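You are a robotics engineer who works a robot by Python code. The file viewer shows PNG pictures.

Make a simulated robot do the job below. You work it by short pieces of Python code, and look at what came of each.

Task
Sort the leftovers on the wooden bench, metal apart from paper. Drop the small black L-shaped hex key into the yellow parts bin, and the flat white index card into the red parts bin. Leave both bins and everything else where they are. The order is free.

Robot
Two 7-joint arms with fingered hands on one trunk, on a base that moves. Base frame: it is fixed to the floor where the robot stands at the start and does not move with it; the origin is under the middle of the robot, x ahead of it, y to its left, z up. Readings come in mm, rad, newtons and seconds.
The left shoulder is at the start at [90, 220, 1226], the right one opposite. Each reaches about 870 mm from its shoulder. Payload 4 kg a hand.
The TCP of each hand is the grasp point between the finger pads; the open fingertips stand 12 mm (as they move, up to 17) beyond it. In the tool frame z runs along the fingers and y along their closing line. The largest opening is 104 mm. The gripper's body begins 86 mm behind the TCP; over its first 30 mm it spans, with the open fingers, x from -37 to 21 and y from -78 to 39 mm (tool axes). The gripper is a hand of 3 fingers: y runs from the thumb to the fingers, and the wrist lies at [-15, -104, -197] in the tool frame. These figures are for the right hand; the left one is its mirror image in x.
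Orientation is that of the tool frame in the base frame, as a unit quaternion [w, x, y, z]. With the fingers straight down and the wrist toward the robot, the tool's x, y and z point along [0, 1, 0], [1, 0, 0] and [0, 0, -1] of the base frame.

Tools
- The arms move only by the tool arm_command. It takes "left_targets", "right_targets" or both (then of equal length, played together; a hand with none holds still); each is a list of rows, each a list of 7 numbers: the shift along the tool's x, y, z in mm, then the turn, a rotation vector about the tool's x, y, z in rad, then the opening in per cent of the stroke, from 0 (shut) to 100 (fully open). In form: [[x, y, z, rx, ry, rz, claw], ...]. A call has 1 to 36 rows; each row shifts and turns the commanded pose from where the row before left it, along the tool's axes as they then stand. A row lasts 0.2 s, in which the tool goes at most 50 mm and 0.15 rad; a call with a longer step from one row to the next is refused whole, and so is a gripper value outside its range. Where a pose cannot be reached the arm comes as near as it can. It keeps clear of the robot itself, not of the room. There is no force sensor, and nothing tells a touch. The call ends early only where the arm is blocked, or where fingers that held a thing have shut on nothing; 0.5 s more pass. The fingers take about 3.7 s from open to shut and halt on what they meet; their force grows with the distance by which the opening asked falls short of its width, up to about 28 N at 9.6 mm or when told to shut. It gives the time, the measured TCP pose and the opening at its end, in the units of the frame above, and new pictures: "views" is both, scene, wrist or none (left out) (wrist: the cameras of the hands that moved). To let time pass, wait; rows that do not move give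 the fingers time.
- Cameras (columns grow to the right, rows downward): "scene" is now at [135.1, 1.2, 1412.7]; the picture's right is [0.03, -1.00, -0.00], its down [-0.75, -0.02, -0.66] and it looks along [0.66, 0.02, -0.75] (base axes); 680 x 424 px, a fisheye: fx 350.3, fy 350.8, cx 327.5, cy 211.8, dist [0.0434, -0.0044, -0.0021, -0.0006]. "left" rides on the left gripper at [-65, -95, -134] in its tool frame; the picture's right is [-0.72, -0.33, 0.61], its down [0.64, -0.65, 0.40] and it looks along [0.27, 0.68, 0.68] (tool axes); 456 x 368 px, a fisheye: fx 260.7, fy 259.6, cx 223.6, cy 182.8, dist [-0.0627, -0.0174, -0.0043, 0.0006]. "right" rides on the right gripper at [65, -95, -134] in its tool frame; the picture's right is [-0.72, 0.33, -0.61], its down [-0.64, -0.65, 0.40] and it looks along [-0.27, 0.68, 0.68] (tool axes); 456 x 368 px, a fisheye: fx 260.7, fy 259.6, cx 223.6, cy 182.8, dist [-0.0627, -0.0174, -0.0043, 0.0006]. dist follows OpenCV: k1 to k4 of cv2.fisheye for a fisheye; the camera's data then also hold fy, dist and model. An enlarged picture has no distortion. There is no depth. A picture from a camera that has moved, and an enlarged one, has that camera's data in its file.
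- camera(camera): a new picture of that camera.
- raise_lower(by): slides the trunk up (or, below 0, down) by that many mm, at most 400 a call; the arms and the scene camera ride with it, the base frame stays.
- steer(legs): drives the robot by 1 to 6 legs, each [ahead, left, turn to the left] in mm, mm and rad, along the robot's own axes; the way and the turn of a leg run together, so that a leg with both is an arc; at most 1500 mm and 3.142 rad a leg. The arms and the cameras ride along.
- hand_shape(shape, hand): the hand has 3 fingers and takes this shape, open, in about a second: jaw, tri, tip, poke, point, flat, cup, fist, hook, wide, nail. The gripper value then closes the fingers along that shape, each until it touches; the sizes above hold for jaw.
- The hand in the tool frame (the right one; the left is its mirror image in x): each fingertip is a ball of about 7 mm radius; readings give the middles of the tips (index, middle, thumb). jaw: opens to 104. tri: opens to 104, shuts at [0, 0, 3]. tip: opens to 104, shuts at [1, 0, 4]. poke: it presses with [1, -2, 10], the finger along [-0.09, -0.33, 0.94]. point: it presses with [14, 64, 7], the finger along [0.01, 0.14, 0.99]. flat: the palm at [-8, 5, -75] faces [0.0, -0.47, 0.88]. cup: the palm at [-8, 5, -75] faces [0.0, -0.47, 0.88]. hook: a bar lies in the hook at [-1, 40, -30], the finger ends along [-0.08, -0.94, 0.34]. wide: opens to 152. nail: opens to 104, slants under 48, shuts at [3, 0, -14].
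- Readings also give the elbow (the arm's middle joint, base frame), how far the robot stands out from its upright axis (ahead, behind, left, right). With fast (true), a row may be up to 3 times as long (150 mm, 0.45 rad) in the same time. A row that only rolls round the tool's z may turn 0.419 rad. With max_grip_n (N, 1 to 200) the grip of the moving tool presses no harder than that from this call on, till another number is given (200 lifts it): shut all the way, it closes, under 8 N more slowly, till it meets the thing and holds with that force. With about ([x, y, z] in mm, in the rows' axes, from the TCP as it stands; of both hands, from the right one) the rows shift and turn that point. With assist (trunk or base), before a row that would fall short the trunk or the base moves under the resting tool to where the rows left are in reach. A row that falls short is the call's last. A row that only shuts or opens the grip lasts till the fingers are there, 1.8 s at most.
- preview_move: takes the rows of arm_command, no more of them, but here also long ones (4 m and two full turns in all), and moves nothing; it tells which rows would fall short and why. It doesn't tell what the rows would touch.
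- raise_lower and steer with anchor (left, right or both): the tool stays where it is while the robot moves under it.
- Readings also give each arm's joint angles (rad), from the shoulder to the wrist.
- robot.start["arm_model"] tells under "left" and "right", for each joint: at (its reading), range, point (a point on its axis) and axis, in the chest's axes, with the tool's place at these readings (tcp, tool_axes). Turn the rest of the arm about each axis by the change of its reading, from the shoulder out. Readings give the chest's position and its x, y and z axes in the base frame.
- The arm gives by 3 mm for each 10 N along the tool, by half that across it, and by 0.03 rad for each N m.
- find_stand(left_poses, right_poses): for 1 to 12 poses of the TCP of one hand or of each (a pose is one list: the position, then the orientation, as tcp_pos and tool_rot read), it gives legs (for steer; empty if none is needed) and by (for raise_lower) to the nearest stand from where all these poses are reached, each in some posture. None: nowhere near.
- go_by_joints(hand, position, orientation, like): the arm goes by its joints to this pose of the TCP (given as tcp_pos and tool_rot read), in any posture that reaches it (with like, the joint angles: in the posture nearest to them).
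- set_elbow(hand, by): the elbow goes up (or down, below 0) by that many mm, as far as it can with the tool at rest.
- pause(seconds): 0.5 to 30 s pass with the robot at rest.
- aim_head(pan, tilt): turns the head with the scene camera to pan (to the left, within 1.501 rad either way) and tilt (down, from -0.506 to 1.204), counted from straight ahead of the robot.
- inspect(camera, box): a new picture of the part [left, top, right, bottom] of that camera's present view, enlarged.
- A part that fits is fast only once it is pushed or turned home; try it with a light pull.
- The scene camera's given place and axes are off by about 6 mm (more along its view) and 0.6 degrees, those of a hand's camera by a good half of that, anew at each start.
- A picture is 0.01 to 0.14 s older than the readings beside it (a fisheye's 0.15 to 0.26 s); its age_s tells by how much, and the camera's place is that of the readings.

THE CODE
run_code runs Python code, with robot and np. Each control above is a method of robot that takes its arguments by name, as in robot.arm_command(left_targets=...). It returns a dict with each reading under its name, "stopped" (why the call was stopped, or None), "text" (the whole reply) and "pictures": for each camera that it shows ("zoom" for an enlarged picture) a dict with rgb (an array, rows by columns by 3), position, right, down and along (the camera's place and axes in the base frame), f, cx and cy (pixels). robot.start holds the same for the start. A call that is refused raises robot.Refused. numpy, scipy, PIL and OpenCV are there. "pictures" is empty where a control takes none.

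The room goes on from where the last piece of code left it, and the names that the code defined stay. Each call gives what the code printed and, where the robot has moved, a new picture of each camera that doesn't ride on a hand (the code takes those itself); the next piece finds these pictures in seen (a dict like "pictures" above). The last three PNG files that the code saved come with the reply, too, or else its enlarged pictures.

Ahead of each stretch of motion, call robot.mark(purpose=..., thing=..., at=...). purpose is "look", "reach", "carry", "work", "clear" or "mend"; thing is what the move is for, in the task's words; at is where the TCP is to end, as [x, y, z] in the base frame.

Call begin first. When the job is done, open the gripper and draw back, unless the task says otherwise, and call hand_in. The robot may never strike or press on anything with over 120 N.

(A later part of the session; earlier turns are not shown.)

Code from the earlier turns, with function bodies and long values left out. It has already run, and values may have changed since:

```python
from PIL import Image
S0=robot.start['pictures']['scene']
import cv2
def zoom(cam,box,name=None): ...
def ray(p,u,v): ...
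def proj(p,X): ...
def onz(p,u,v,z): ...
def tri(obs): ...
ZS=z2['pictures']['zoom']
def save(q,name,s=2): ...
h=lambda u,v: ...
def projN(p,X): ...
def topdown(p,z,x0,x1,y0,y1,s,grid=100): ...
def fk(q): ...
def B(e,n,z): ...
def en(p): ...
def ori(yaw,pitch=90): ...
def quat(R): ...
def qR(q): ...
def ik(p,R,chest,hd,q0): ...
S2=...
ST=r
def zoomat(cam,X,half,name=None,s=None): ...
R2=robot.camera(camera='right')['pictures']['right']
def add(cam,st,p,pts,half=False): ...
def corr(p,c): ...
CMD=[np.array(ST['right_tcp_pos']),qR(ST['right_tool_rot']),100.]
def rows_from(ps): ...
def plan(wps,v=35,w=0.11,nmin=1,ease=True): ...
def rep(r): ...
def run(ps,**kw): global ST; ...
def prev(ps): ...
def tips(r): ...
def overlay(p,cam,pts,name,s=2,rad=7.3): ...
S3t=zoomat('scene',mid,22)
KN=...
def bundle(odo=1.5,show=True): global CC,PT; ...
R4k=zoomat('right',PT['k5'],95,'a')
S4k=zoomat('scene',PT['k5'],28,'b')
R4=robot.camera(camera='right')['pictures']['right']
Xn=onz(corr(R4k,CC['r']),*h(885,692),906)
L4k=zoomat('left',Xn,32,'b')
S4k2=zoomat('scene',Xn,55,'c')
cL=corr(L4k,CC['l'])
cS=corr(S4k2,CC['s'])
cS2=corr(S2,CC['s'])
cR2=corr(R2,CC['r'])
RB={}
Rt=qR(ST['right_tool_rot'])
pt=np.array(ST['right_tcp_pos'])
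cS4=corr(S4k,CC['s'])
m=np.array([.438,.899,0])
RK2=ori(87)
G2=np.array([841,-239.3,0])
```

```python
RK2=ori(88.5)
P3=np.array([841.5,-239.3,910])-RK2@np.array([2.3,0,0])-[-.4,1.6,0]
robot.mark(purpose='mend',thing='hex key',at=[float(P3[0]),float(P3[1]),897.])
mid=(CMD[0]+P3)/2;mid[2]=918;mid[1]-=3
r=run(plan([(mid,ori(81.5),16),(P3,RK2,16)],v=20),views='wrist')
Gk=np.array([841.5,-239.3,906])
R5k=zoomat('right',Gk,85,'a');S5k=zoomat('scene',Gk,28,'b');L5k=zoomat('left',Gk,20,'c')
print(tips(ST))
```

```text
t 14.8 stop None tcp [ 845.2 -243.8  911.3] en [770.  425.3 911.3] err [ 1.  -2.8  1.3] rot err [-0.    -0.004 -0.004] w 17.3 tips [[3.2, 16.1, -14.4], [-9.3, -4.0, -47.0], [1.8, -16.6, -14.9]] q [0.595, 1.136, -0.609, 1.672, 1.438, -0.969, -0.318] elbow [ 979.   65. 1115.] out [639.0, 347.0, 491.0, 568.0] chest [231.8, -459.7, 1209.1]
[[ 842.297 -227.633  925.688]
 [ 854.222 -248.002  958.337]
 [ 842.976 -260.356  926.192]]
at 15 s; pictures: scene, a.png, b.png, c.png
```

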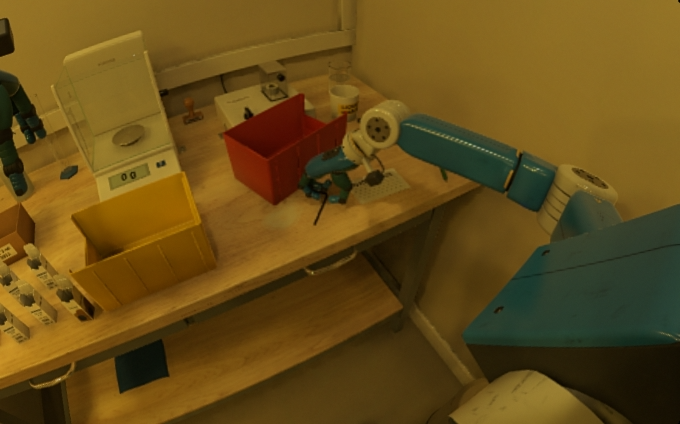

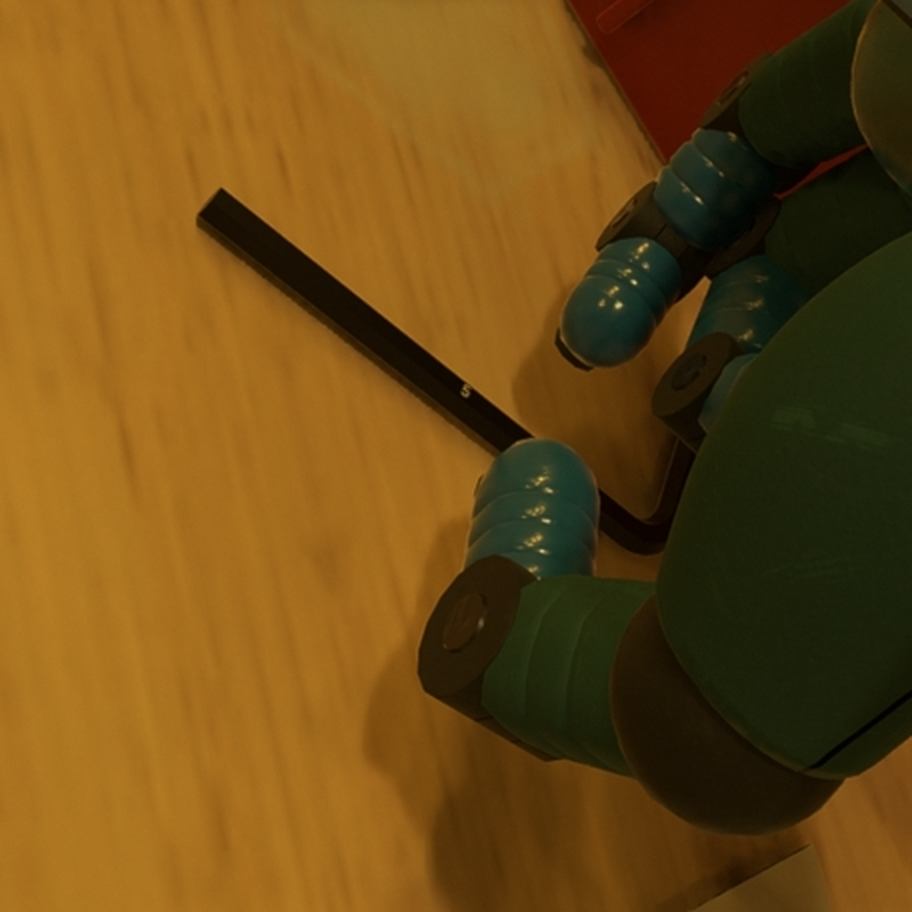

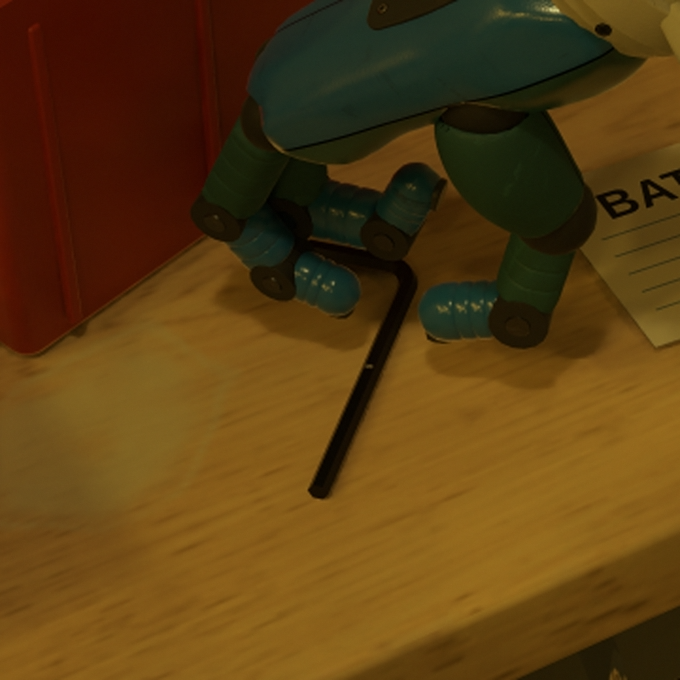

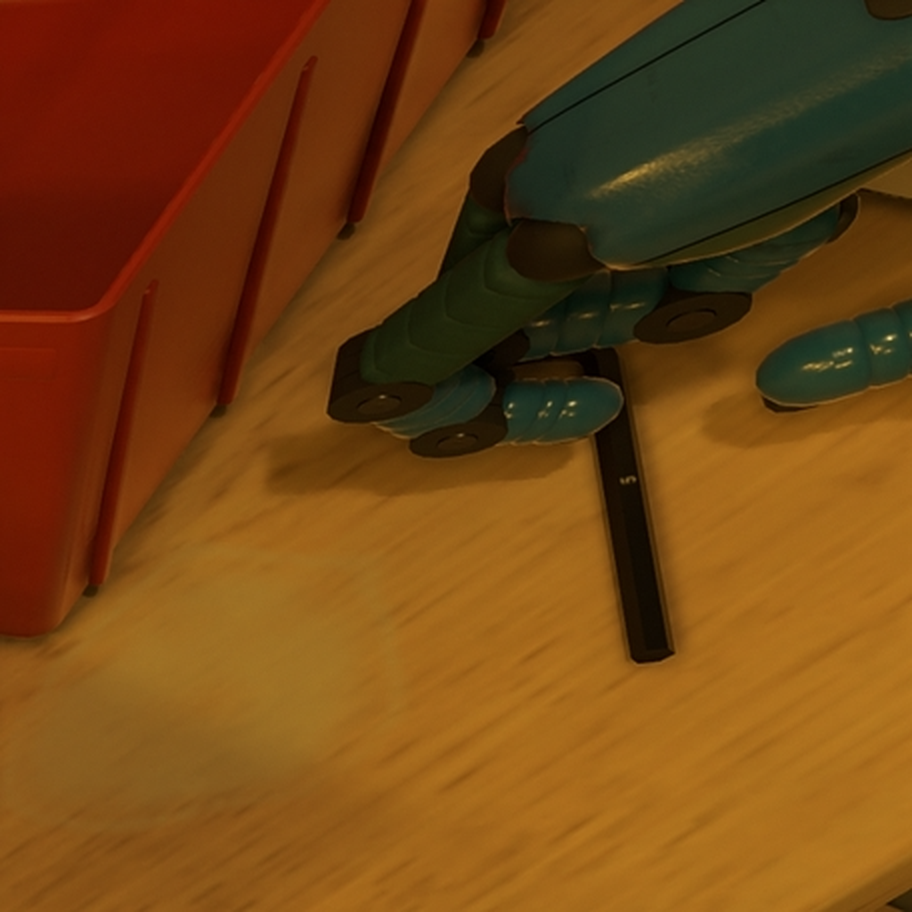

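```python
add('r',1,R5k,dict(m5=(466,390),ml=(208,206),TL=(809,845)),1)
add('s',1,S5k,dict(m5=(369,366),ml=(317,492)))
add('l',1,L5k,dict(m5=(628,480),ml=(652,656),TL=(858,190)) if False else dict(m5=(628,480),ml=(652,656)),1)
add('l',1,L4k,dict(TL=(658,366)),1)
T5=tips(ST)
KN+=[('s',S5k,T5[0],np.array([337,290.])),('s',S5k,T5[2],np.array([442,309.])),('l',L5k,T5[0],np.array(h(578,408))),('l',L5k,T5[2],np.array(h(806,371)))]
bundle()
for cam,p,X,uv in KN: print(cam,proj(corr(p,CC[cam]),X)-uv)
```

```text
cost 14.66247711589355 odo [ 0.81  -0.085  0.   ] {'s': array([-4.377, -2.755,  3.135,  0.   , -0.005,  0.004]), 'l': array([ 1.262,  0.641, -1.678, -0.001,  0.005,  0.001]), 'r': array([-1.117, -1.912, -1.437,  0.001, -0.001, -0.   ])}
BL [ 865.777 -315.039  906.263] [834.963 389.431 906.263] [1.988 0.985 2.567]
BR [ 947.823 -410.126  906.962] [960.215 380.209 906.962] [2.664 1.143 3.025]
TL [ 923.376 -265.491  904.97 ] [840.656 465.195 904.97 ] [1.525 0.745 1.542]
TR [1003.805 -360.971  907.633] [965.042 454.553 907.633] [3.117 1.151 3.175]
k5 [ 763.498 -217.084  908.004] [693.376 386.373 908.004] [1.053 0.689 1.631]
kl [ 718.186 -204.466  905.085] [652.413 363.255 905.085] [0.902 0.708 1.554]
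ks [ 815.293 -197.628  905.43 ] [716.243 436.755 905.43 ] [1.442 0.806 1.835]
m5 [ 835.429 -239.173  907.167] [759.858 421.617 907.167] [1.1   1.076 1.755]
ml [ 789.018 -238.677  903.233] [726.69  389.15  903.233] [0.84  0.996 1.589]
card [np.float64(124.9), np.float64(125.6), np.float64(76.0), np.float64(74.5)]
r [ 2.695 -3.262]
r [-1.052  1.394]
s [-2.082 -1.468]
s [-2.837 -0.15 ]
s [-1.475  2.834]
s [6.283 3.114]
l [-6.041  2.78 ]
l [ 7.336 -3.424]
at 15 s; pictures: none, as the robot has not moved
```

```python
P4=CMD[0]+[-.5,4.6,0];P4[2]=894
robot.mark(purpose='reach',thing='hex key',at=P4.tolist())
a=P4.copy();a[2]=903
r=run(plan([(a,RK2,16),(P4,RK2,16)],v=6),views='wrist')
R6k=zoomat('right',Gk,50,'a');S6k=zoomat('scene',Gk,18,'b');L6k=zoomat('left',Gk+[0,-15,0],20,'c')
print(tips(ST))
```

```text
t 16.3 stop None tcp [ 844.1 -237.1  893.9] en [764.5 429.2 893.9] err [ 0.4 -0.7 -0.1] rot err [-0.    -0.004 -0.002] w 17.3 tips [[3.2, 16.1, -14.4], [-9.3, -4.0, -47.0], [1.8, -16.6, -14.9]] q [0.592, 1.103, -0.627, 1.648, 1.412, -0.949, -0.323] elbow [ 974.   65. 1104.] out [642.0, 347.0, 491.0, 563.0] chest [231.9, -459.6, 1209.1]
[[ 841.23  -220.927  908.288]
 [ 853.113 -241.32   940.937]
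 [ 841.843 -253.651  908.792]]
at 16 s; pictures: scene, a.png, b.png, c.png
```

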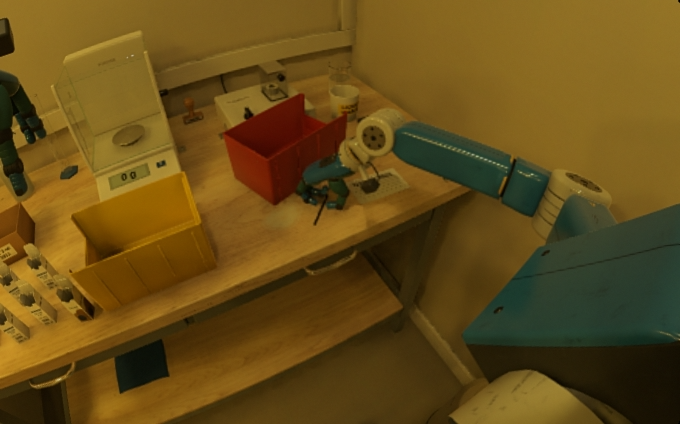

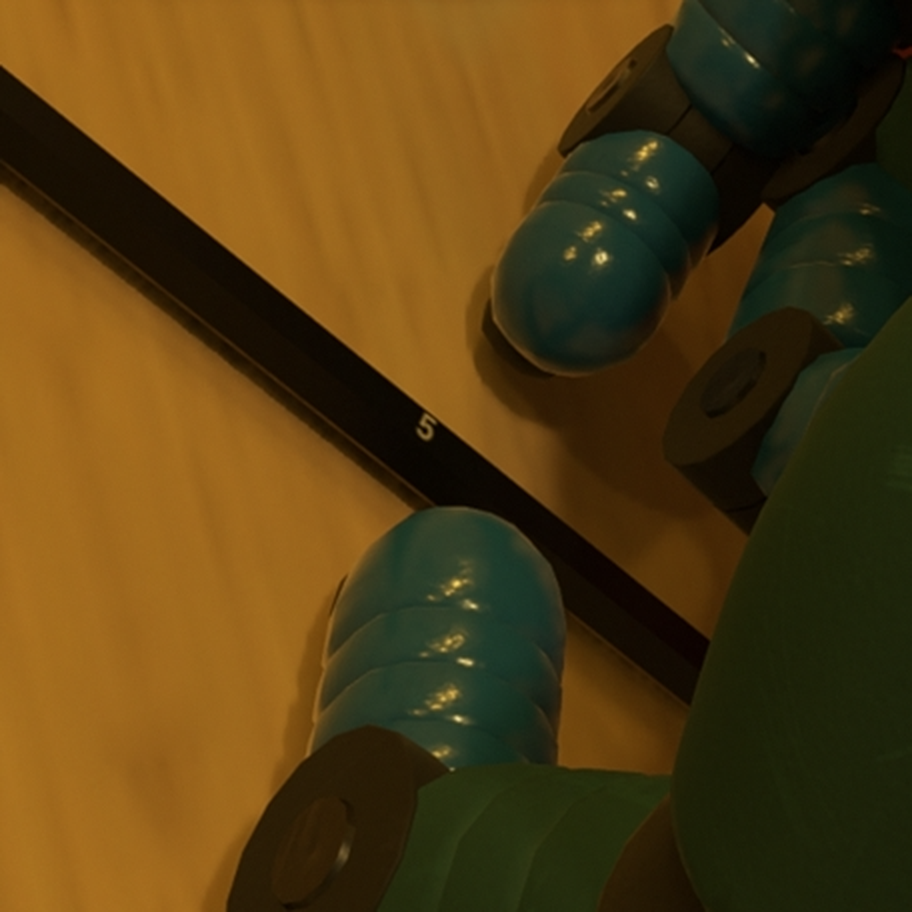

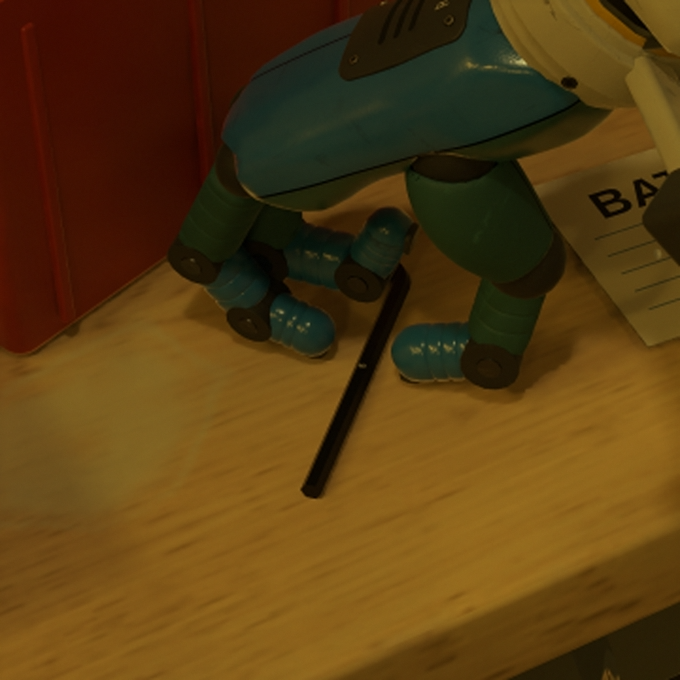

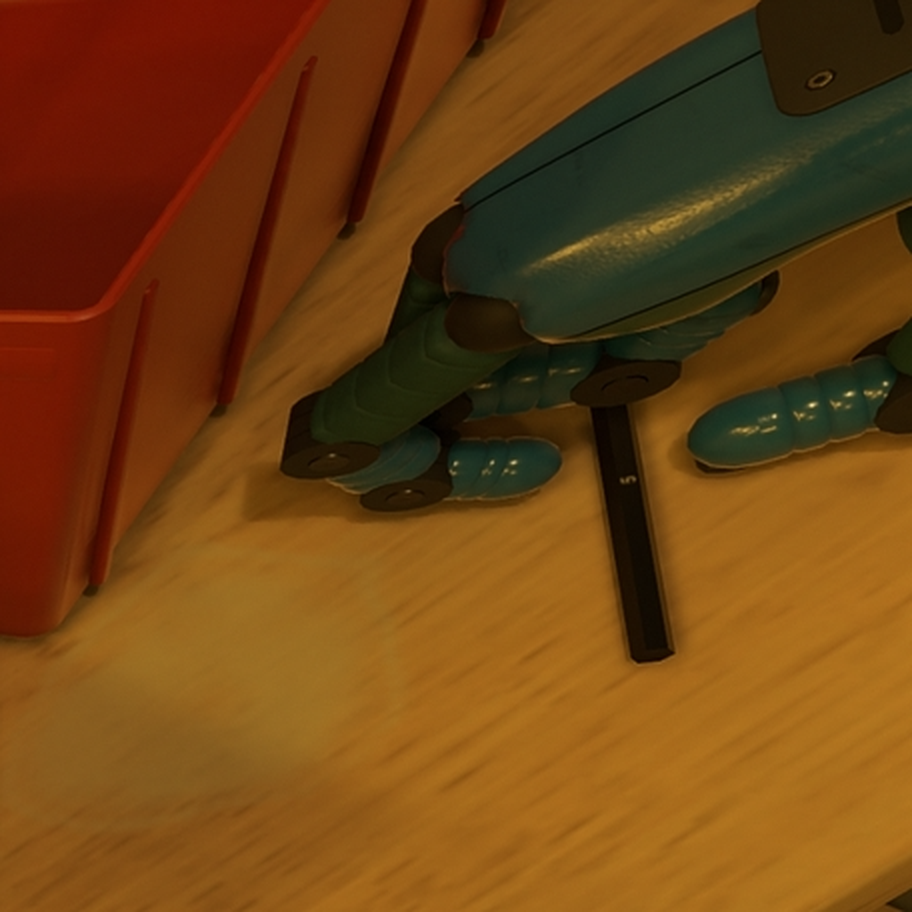

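```python
r=run([(CMD[0]+[0,-1,-3],RK2,16)],views='none')
R7k=zoomat('right',Gk,50,'a');S7k=zoomat('scene',Gk,18,'b')
print(tips(ST))
```

```text
t 16.9 stop None tcp [ 843.1 -238.6  893.8] en [764.9 427.4 893.8] err [-0.6 -1.2  2.8] rot err [-0.002 -0.006 -0.002] w 17.3 tips [[3.2, 16.1, -14.4], [-9.3, -4.0, -47.0], [1.8, -16.6, -14.9]] q [0.585, 1.105, -0.627, 1.648, 1.41, -0.942, -0.325] elbow [ 976.   65. 1104.] out [641.0, 347.0, 491.0, 563.0] chest [231.4, -459.6, 1209.1]
[[ 840.2   -222.456  908.214]
 [ 852.018 -242.913  940.846]
 [ 840.813 -255.181  908.655]]
at 17 s; pictures: scene, a.png, b.png
```

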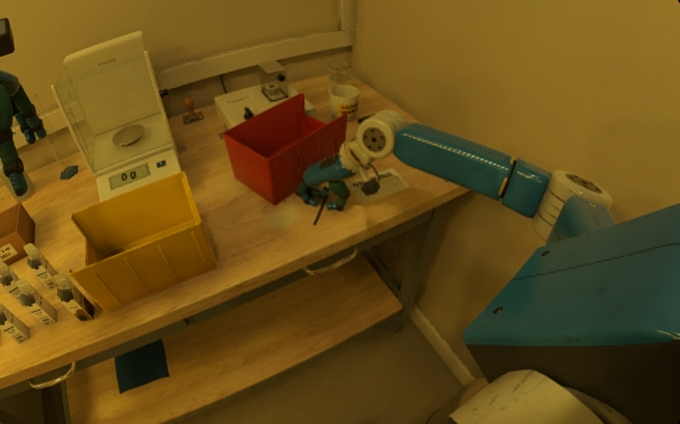

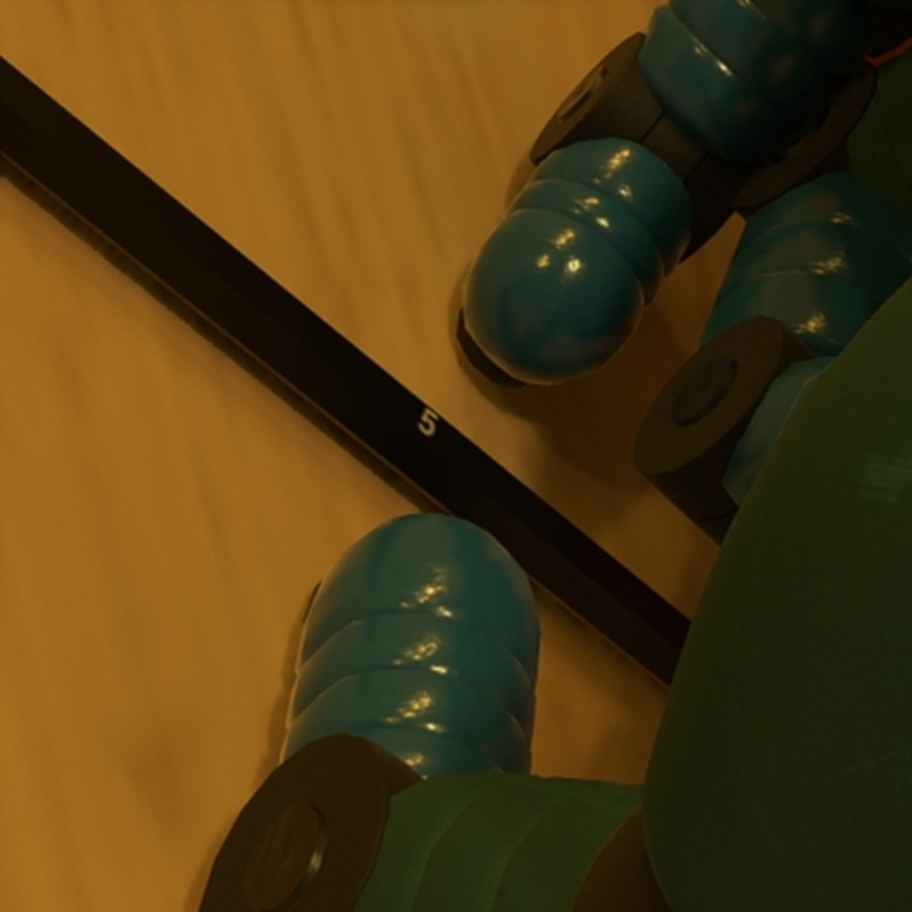

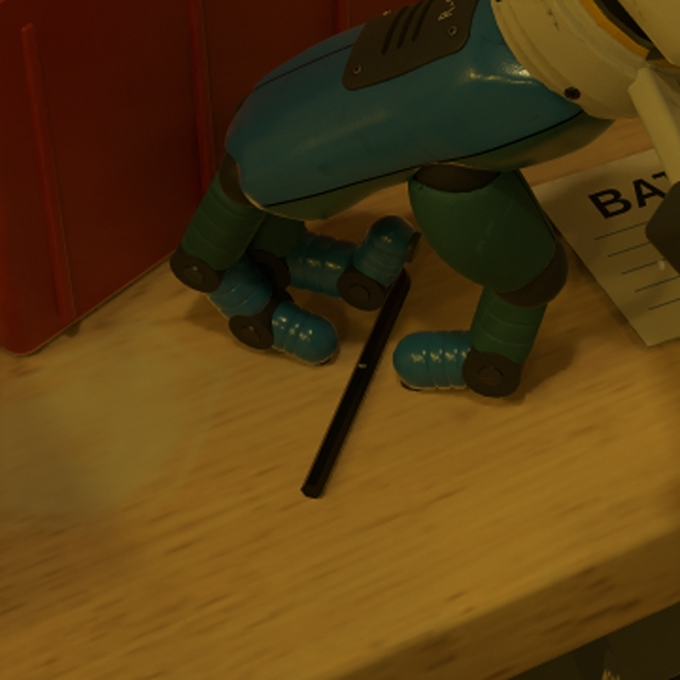

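```python
def bright(q,name,s=2):
    im=cv2.resize(q['rgb'],None,fx=s,fy=s,interpolation=cv2.INTER_CUBIC);Image.fromarray(np.clip(255*(im*np.array([1.3,1.6,3])/255)**.75,0,255).astype('u1')).save(name+'.png')
T7=tips(ST)
bright(zoomat('right',T7[0]+[0,-4,-5],16),'a');L7k=zoomat('left',Gk+[0,-15,0],20);bright(L7k,'b');bright(zoomat('scene',Gk,10),'c',1)
def shift(a,b,box):
    x0,y0,x1,y1=box;t=a['rgb'][y0:y1,x0:x1];mm=cv2.matchTemplate(b['rgb'],t,cv2.TM_CCOEFF_NORMED);_,s,_,(u,v)=cv2.minMaxLoc(mm)
    du=.5*(mm[v,u-1]-mm[v,u+1])/(mm[v,u-1]-2*mm[v,u]+mm[v,u+1]);dv=.5*(mm[v-1,u]-mm[v+1,u])/(mm[v-1,u]-2*mm[v,u]+mm[v+1,u])
    return np.array([u+du-x0,v+dv-y0])
ds=shift(S6k,S7k,(270,300,335,350))-shift(S6k,S7k,(290,440,350,510));dl=shift(L6k,L7k,(180,220,280,255))-shift(L6k,L7k,(300,290,350,340))
J=np.vstack([np.stack([proj(p,T7[0]+e)-proj(p,T7[0]) for e in np.eye(3)],1) for p in (S7k,L7k)])
print(ds,dl,np.linalg.lstsq(J,np.r_[ds,dl],rcond=None)[0])
```

```text
[2.346 7.626] [0.882 3.647] [-0.295 -0.724 -2.561]
at 17 s; pictures: a.png, b.png, c.png
```

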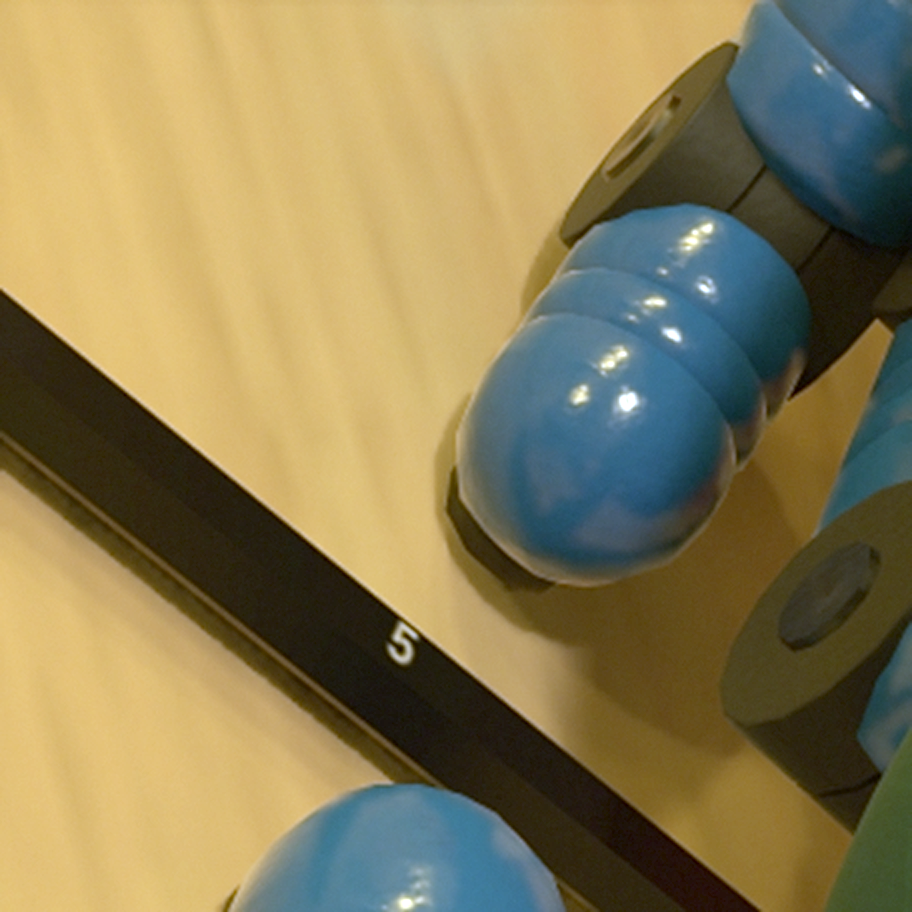

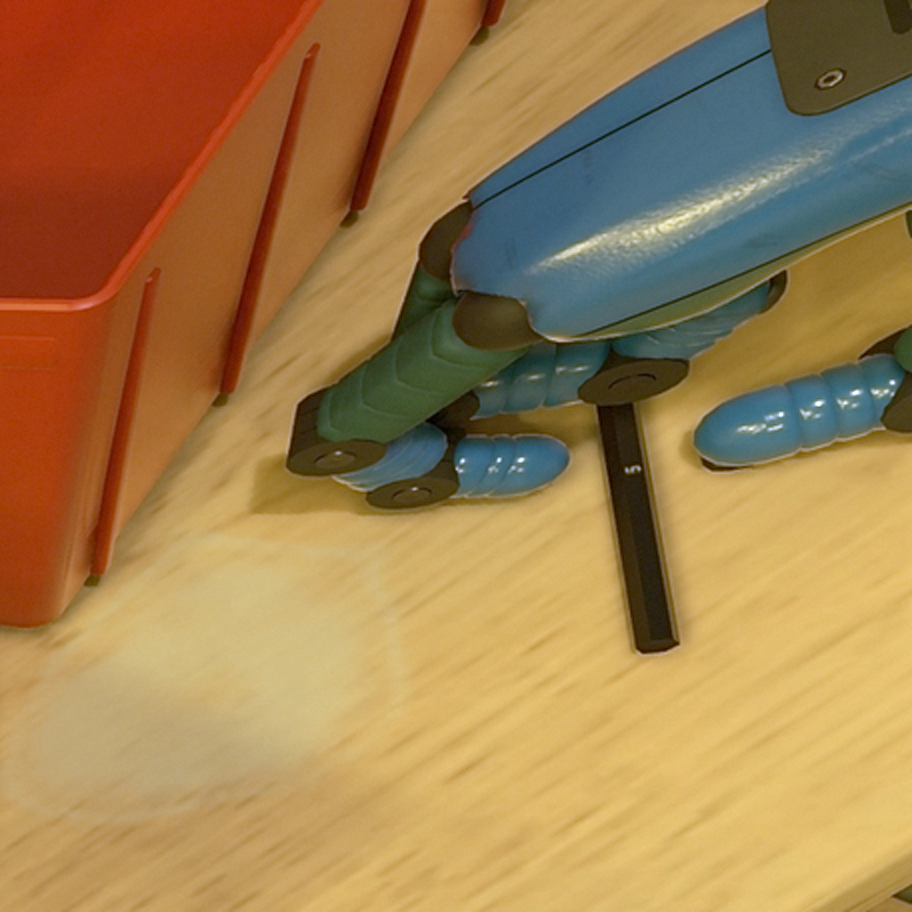

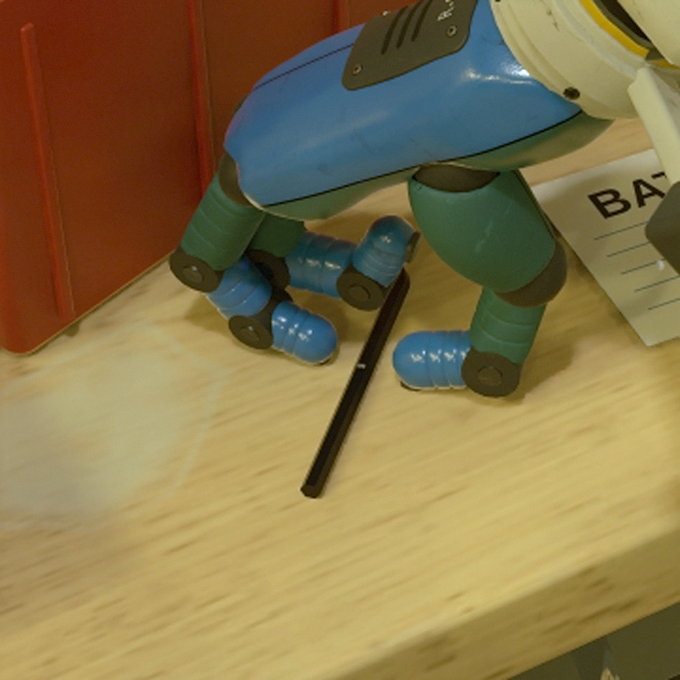

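```python
p=CMD[0]+[0,0,-1]
r=run([(p,RK2,16),(p,RK2,0),(p,RK2,0)],views='none',max_grip_n=5)
bright(zoomat('right',Gk,50),'a');S8k=zoomat('scene',Gk,18);bright(S8k,'b',1)
print(r['text'])
```

```text
t 19.1 stop None tcp [ 843.3 -236.7  892.2] en [763.7 428.9 892.2] err [-0.4  0.7  2.2] rot err [-0.004 -0.006 -0.002] w 1.5 tips [[3.6, 4.1, -13.8], [-9.3, -4.3, -55.5], [2.1, -10.6, -14.8]] q [0.586, 1.101, -0.627, 1.644, 1.41, -0.941, -0.326] elbow [ 976.   69. 1103.] out [639.0, 347.0, 492.0, 562.0] chest [230.0, -459.2, 1208.9]
time: 19.1
left_tcp_pos: [508.3, 8.1, 1236.8]
left_tool_rot: [0.0, 0.385, 0.923, -0.001]
left_width: 103.6
left_shape: jaw
left_fingertips: [[-6.5, 57.3, 2.7], [11.0, 59.0, 4.1], [0.2, -59.1, 2.4]]
left_joint angles: [1.421, 1.037, -0.642, 1.993, 1.278, -1.854, 1.112]
left_elbow: [176.8, 72.3, 1271.5]
right_tcp_pos: [843.3, -236.7, 892.2]
right_tool_rot: [0.003, 0.012, 1.0, 0.002]
right_width: 1.5
right_shape: nail
right_fingertips: [[3.6, 4.1, -13.8], [-9.3, -4.3, -55.5], [2.1, -10.6, -14.8]]
right_joint angles: [0.586, 1.101, -0.627, 1.644, 1.41, -0.941, -0.326]
right_elbow: [738.5, -641.5, 1102.6]
right joints allow a turn about the tool's z of: [3.142, -2.618]
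trunk travel left (down, up): [-624.0, 316.0]
robot x, y, heading: [232.5, -461.3, 0.785]
stands out: [639.0, 347.0, 492.0, 562.0]
chest position: [230.0, -459.2, 1208.9]
chest axes: [[0.7097, 0.7045, -0.002], [-0.7045, 0.7097, 0.0], [0.0014, 0.0015, 1.0]]
head pan, tilt: [-0.499, 0.798]
at 19 s; pictures: scene, a.png, b.png
```

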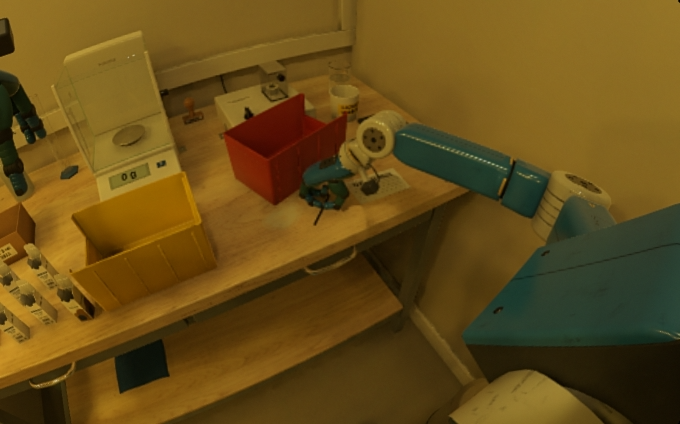

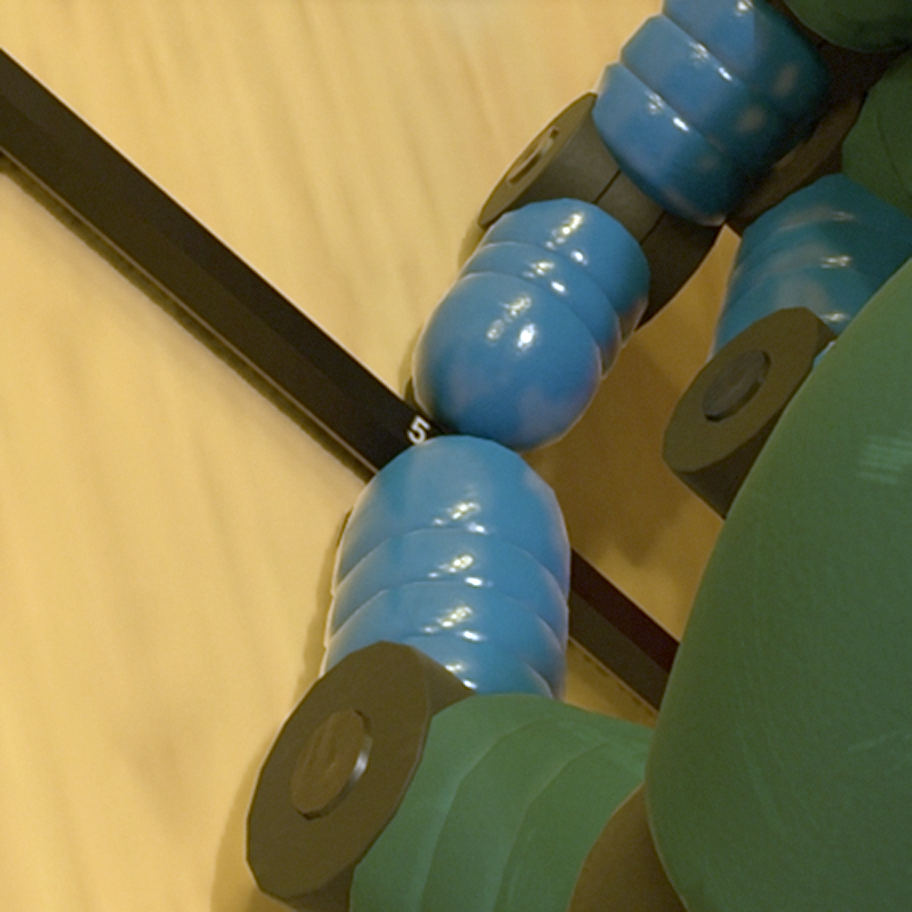

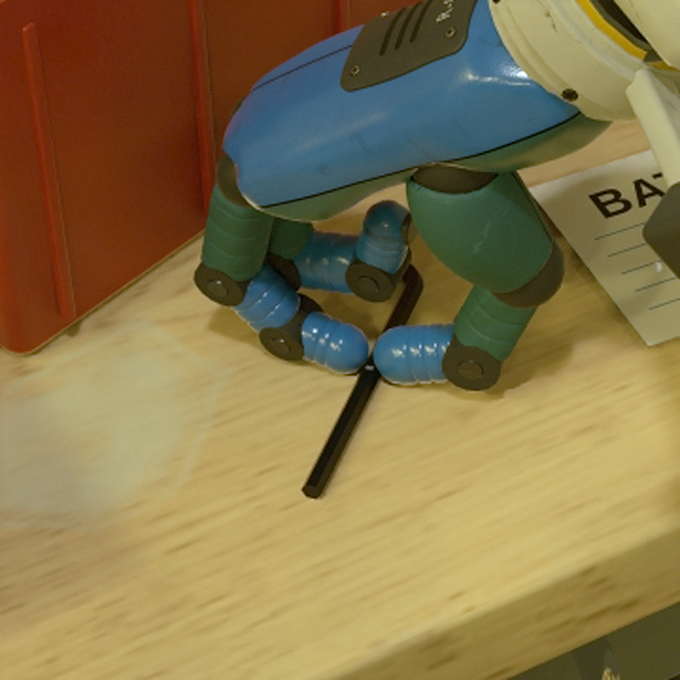

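```python
robot.mark(purpose='carry',thing='hex key',at=B(425,450,925).tolist())
p=CMD[0].copy()
r=run([(p+[0,0,z],RK2,0) for z in (4,12,20,28,36)],views='wrist')
R9k=zoomat('right',CMD[0]+[0,0,10],85);bright(R9k,'a');S9k=zoomat('scene',CMD[0],30);bright(S9k,'b',1)
L9=robot.camera(camera='left')['pictures']['left'];bright(L9,'c')
```

```text
t 20.6 stop None tcp [ 842.2 -239.6  925.9] en [764.9 426.1 925.9] err [-1.5 -2.2 -0.1] rot err [-0.    -0.002 -0.002] w 0.1 tips [[3.8, 4.9, -13.1], [-8.3, -3.6, -56.1], [3.3, -10.3, -14.7]] q [0.623, 1.155, -0.618, 1.696, 1.449, -0.981, -0.283] elbow [ 982.   65. 1120.] out [636.0, 347.0, 491.0, 569.0] chest [231.6, -459.9, 1207.7]
at 21 s; pictures: scene, a.png, b.png, c.png
```

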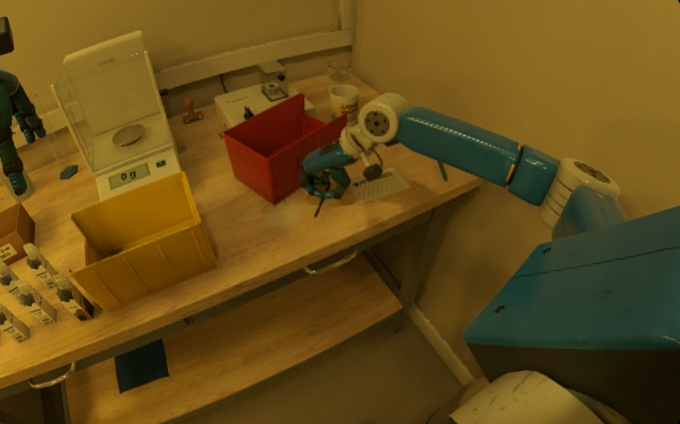

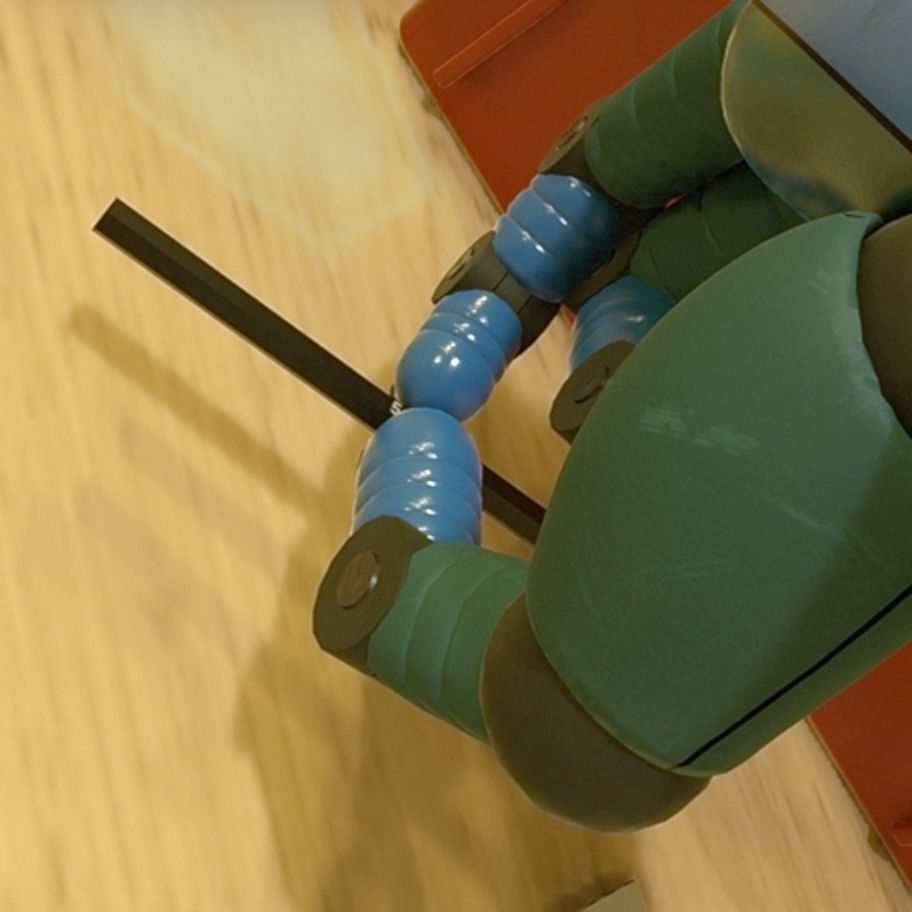

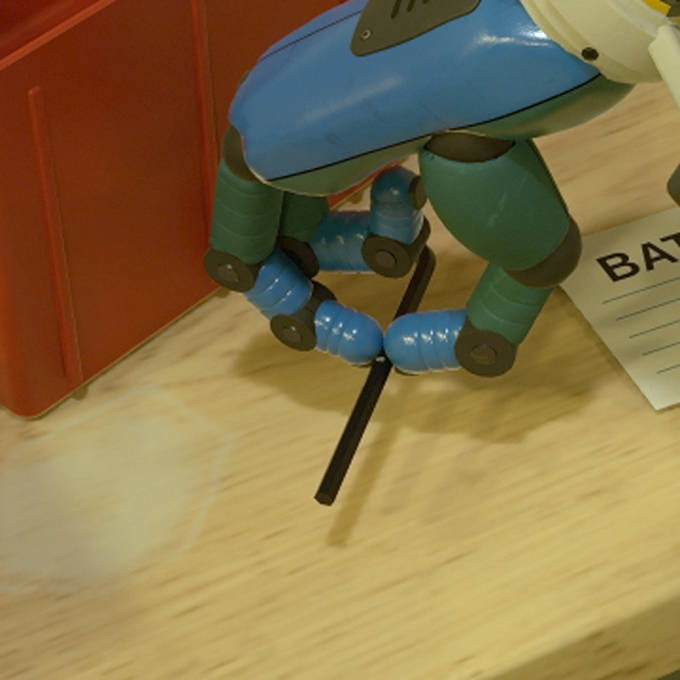

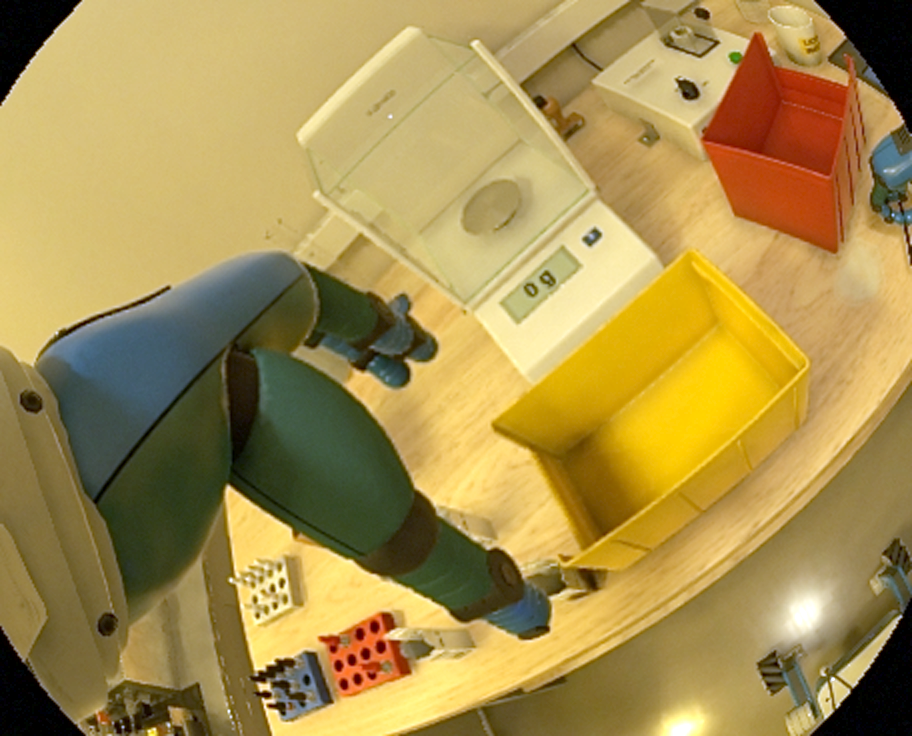

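```python
cL9=corr(L9,CC['l'])
print([en(onz(cL9,*h(*uv),1024)).round() for uv in ((692,250),(810,365),(492,424),(562,566))])
ps=plan([(B(752,412,1015),ori(90),0),(B(665,410,1062),ori(96),0),(B(530,440,1066),ori(105),0),(B(432,452,1035),ori(110),0),(B(420,453,975),ori(110),0),(B(420,453,930),ori(110),0)],v=27)
t=robot.preview_move(right_targets=rows_from(ps))['text'];print(len(ps),t)
if t.startswith('every'):
    r=run(ps,views='wrist');bright(r['pictures']['right'],'a');bright(zoomat('left',CMD[0]+[0,0,40],90),'b')
```

```text
[array([ 526.,  524., 1024.]), array([ 525.,  378., 1024.]), array([ 298.,  525., 1024.]), array([ 294.,  382., 1024.])]
22 every row is in reach
right fingertips at the last pose, as now bent (base frame): [[610.0, 26.0, 944.0], [624.0, 23.0, 988.0], [616.0, 12.0, 946.0]]
t 26.1 stop None tcp [615.5  22.1 930. ] en [419.6 450.9 930. ] err [-1.8 -1.2 -0. ] rot err [ 0.    -0.     0.001] w 0.1 tips [[4.2, 5.3, -14.0], [-8.3, -3.6, -56.1], [3.1, -11.2, -14.9]] q [1.107, 0.449, -0.955, 1.354, 1.244, -1.045, -0.175] elbow [ 773.  216. 1107.] out [654.0, 347.0, 493.0, 357.0] chest [231.2, -457.9, 1208.8]
at 26 s; pictures: scene, a.png, b.png
```

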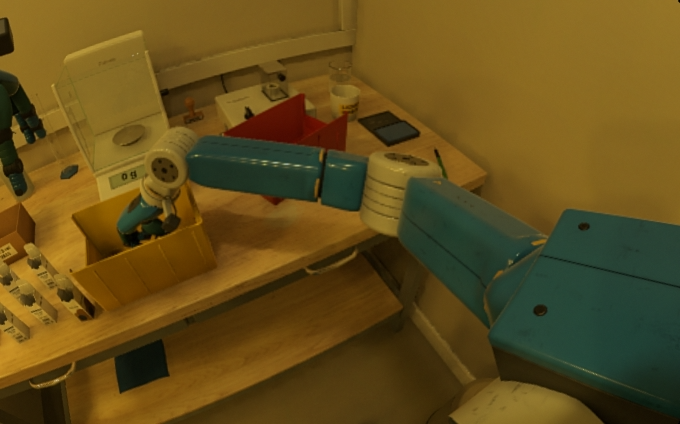

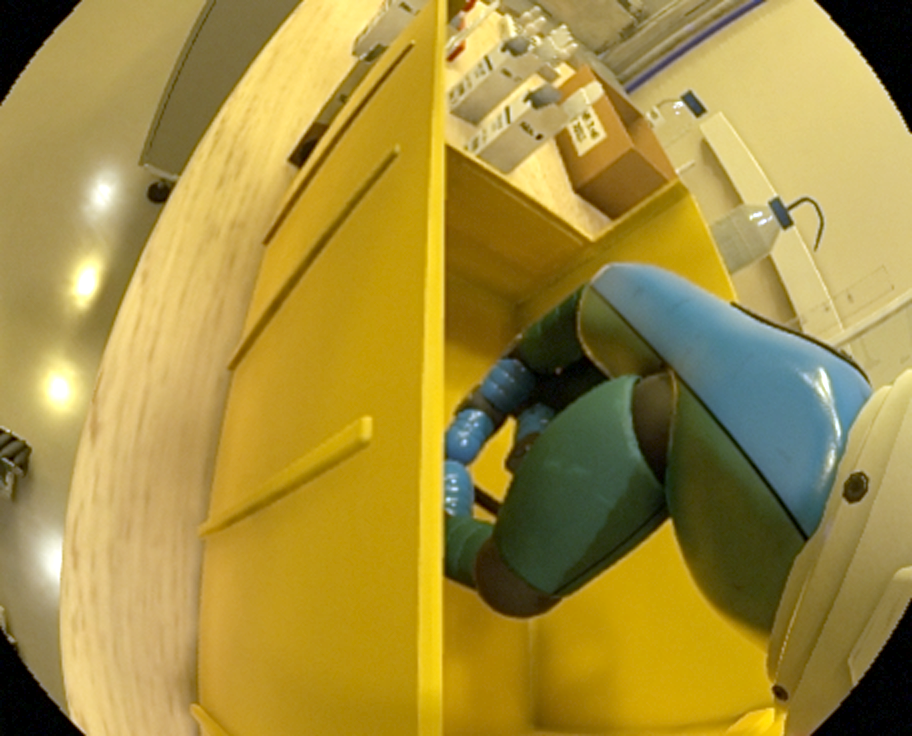

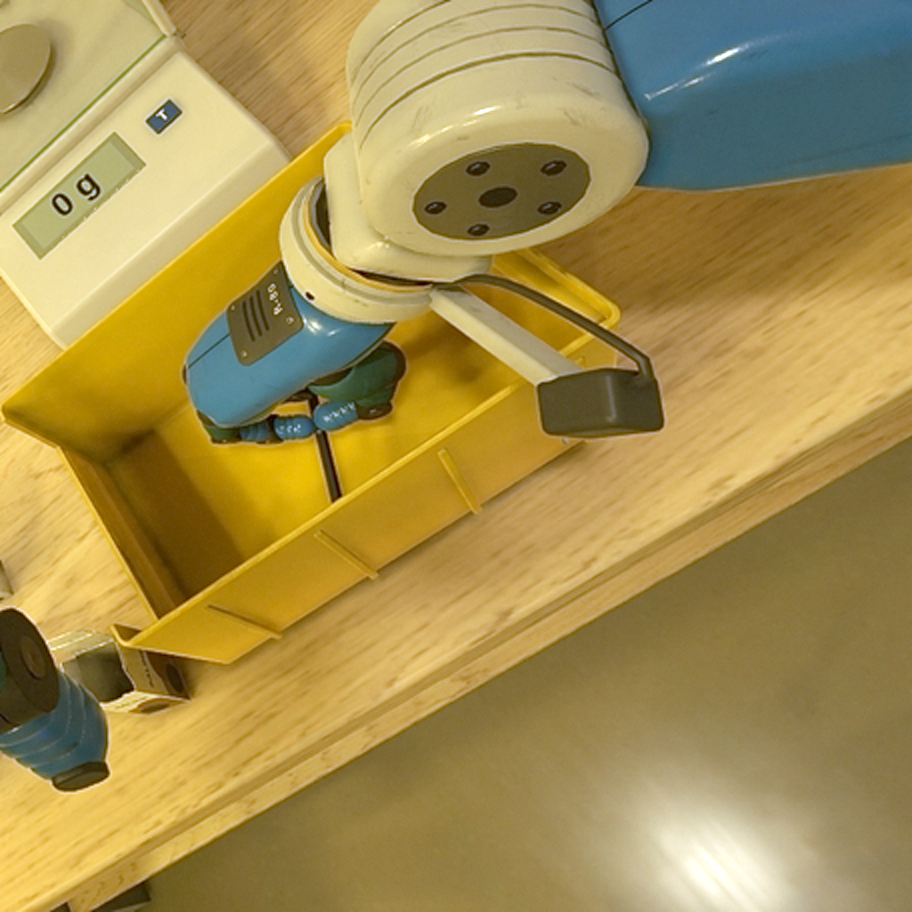

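```python
robot.mark(purpose='clear',thing='hex key',at=CMD[0].tolist())
r=run([(CMD[0].copy(),CMD[1],32)],views='none')
bright(zoomat('left',CMD[0]+[0,0,10],55),'a')
```

```text
t 27.3 stop None tcp [615.6  22.  930.1] en [419.7 450.9 930.1] err [-1.7 -1.3  0.1] rot err [ 0.    -0.     0.001] w 32.3 tips [[2.0, 23.7, -13.2], [-8.5, -4.3, -47.8], [2.2, -24.3, -15.8]] q [1.107, 0.449, -0.955, 1.354, 1.244, -1.045, -0.175] elbow [ 773.  216. 1107.] out [654.0, 347.0, 493.0, 357.0] chest [231.1, -458.0, 1208.8]
at 27 s; pictures: scene, a.png
```

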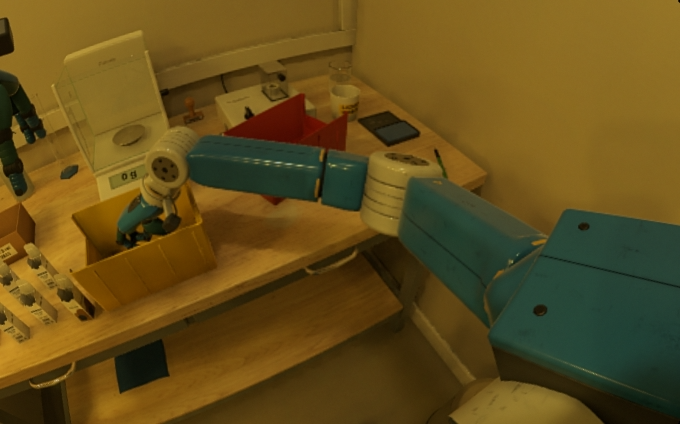

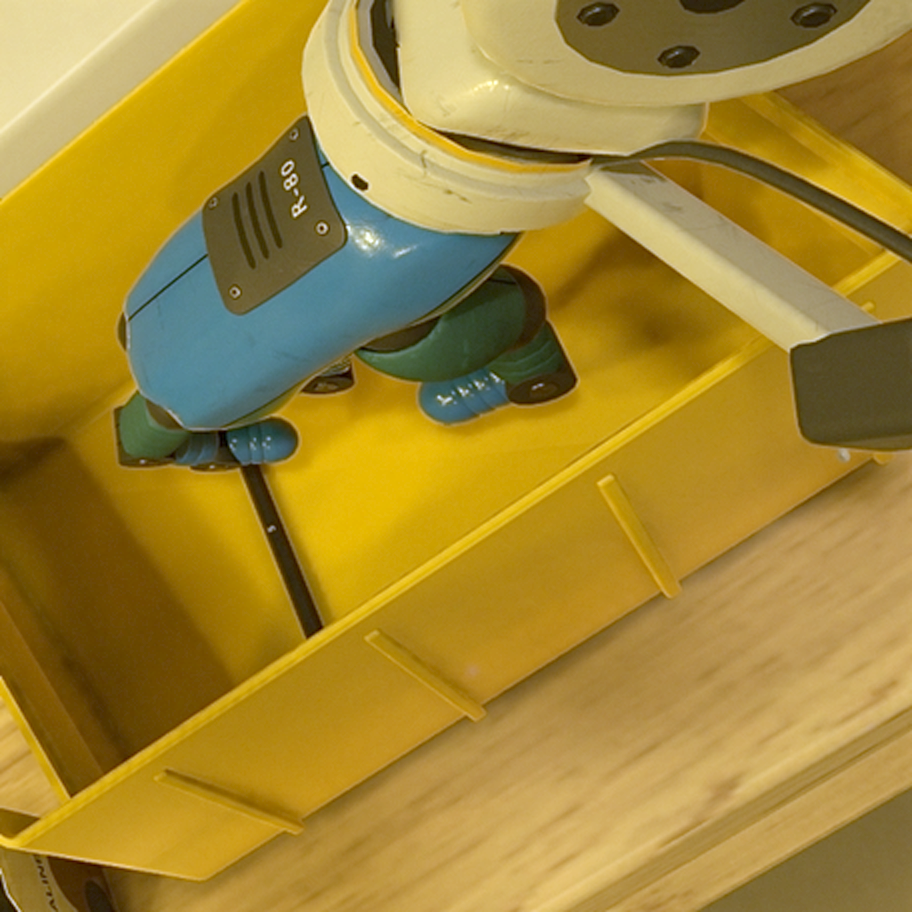

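```python
robot.mark(purpose='clear',thing='hex key',at=B(440,450,1065).tolist())
r=run(plan([(B(421,453,1000),ori(110),45),(B(440,450,1065),ori(106),62)],v=35),views='none',max_grip_n=200)
robot.mark(purpose='reach',thing='index card',at=B(903,412,914).tolist())
r=robot.hand_shape(shape='jaw',hand='right');rep(r)
RD=ori(41,96)
ps=plan([(B(600,415,1066),ori(87,92),78),(B(800,395,1030),ori(56,95),52),(B(900,408,945),RD,42)],v=38)
t=robot.preview_move(right_targets=rows_from(ps))['text'];print(len(ps),t)
if t.startswith('every'):
    r=run(ps,views='wrist');R10=r['pictures']['right'];bright(R10,'a')
    S10=zoomat('scene',B(902,410,905),50);bright(S10,'b',1)
    bright(zoomat('left',B(420,452,950),85),'c')
```

```text
t 29.2 stop None tcp [ 627.7    6.5 1066.1] en [ 439.3  448.4 1066.1] err [-1.6 -0.6  1.1] rot err [-0.002 -0.002  0.002] w 64.1 tips [[-0.3, 40.3, -1.9], [-8.7, -4.2, -46.5], [-0.2, -40.4, -2.9]] q [1.265, 0.552, -0.831, 1.475, 1.321, -1.257, -0.012] elbow [ 786.  230. 1166.] out [653.0, 347.0, 493.0, 375.0] chest [231.2, -458.0, 1208.8]
t 30.1 stop None tcp [ 627.7    6.4 1065.7] en [ 439.3  448.4 1065.7] err [-1.6 -0.7  0.7] rot err [-0.002 -0.002  0.002] w 96.0 tips [[6.1, 58.3, 3.1], [-10.8, 54.6, 4.3], [0.4, -58.7, 1.1]] q [1.265, 0.552, -0.831, 1.475, 1.321, -1.257, -0.012] elbow [ 786.  230. 1166.] out [667.0, 347.0, 493.0, 375.0] chest [231.2, -458.0, 1208.8]
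15 every row is in reach
right fingertips at the last pose, as now bent (base frame): [[963.0, -306.0, 937.0], [973.0, -320.0, 936.0], [879.0, -386.0, 950.0]]
t 34.4 stop None tcp [ 926.1 -347.8  946.2] en [900.8 408.9 946.2] err [1.2 0.1 1.2] rot err [-0.001  0.001 -0.005] w 42.8 tips [[5.9, 29.1, 3.3], [-11.1, 27.7, 4.2], [0.0, -29.7, 2.9]] q [0.548, 1.407, -0.602, 1.761, 1.168, -1.042, 0.583] elbow [1015.   18. 1175.] out [640.0, 347.0, 490.0, 595.0] chest [232.2, -460.0, 1207.9]
at 34 s; pictures: scene, a.png, b.png, c.png
```

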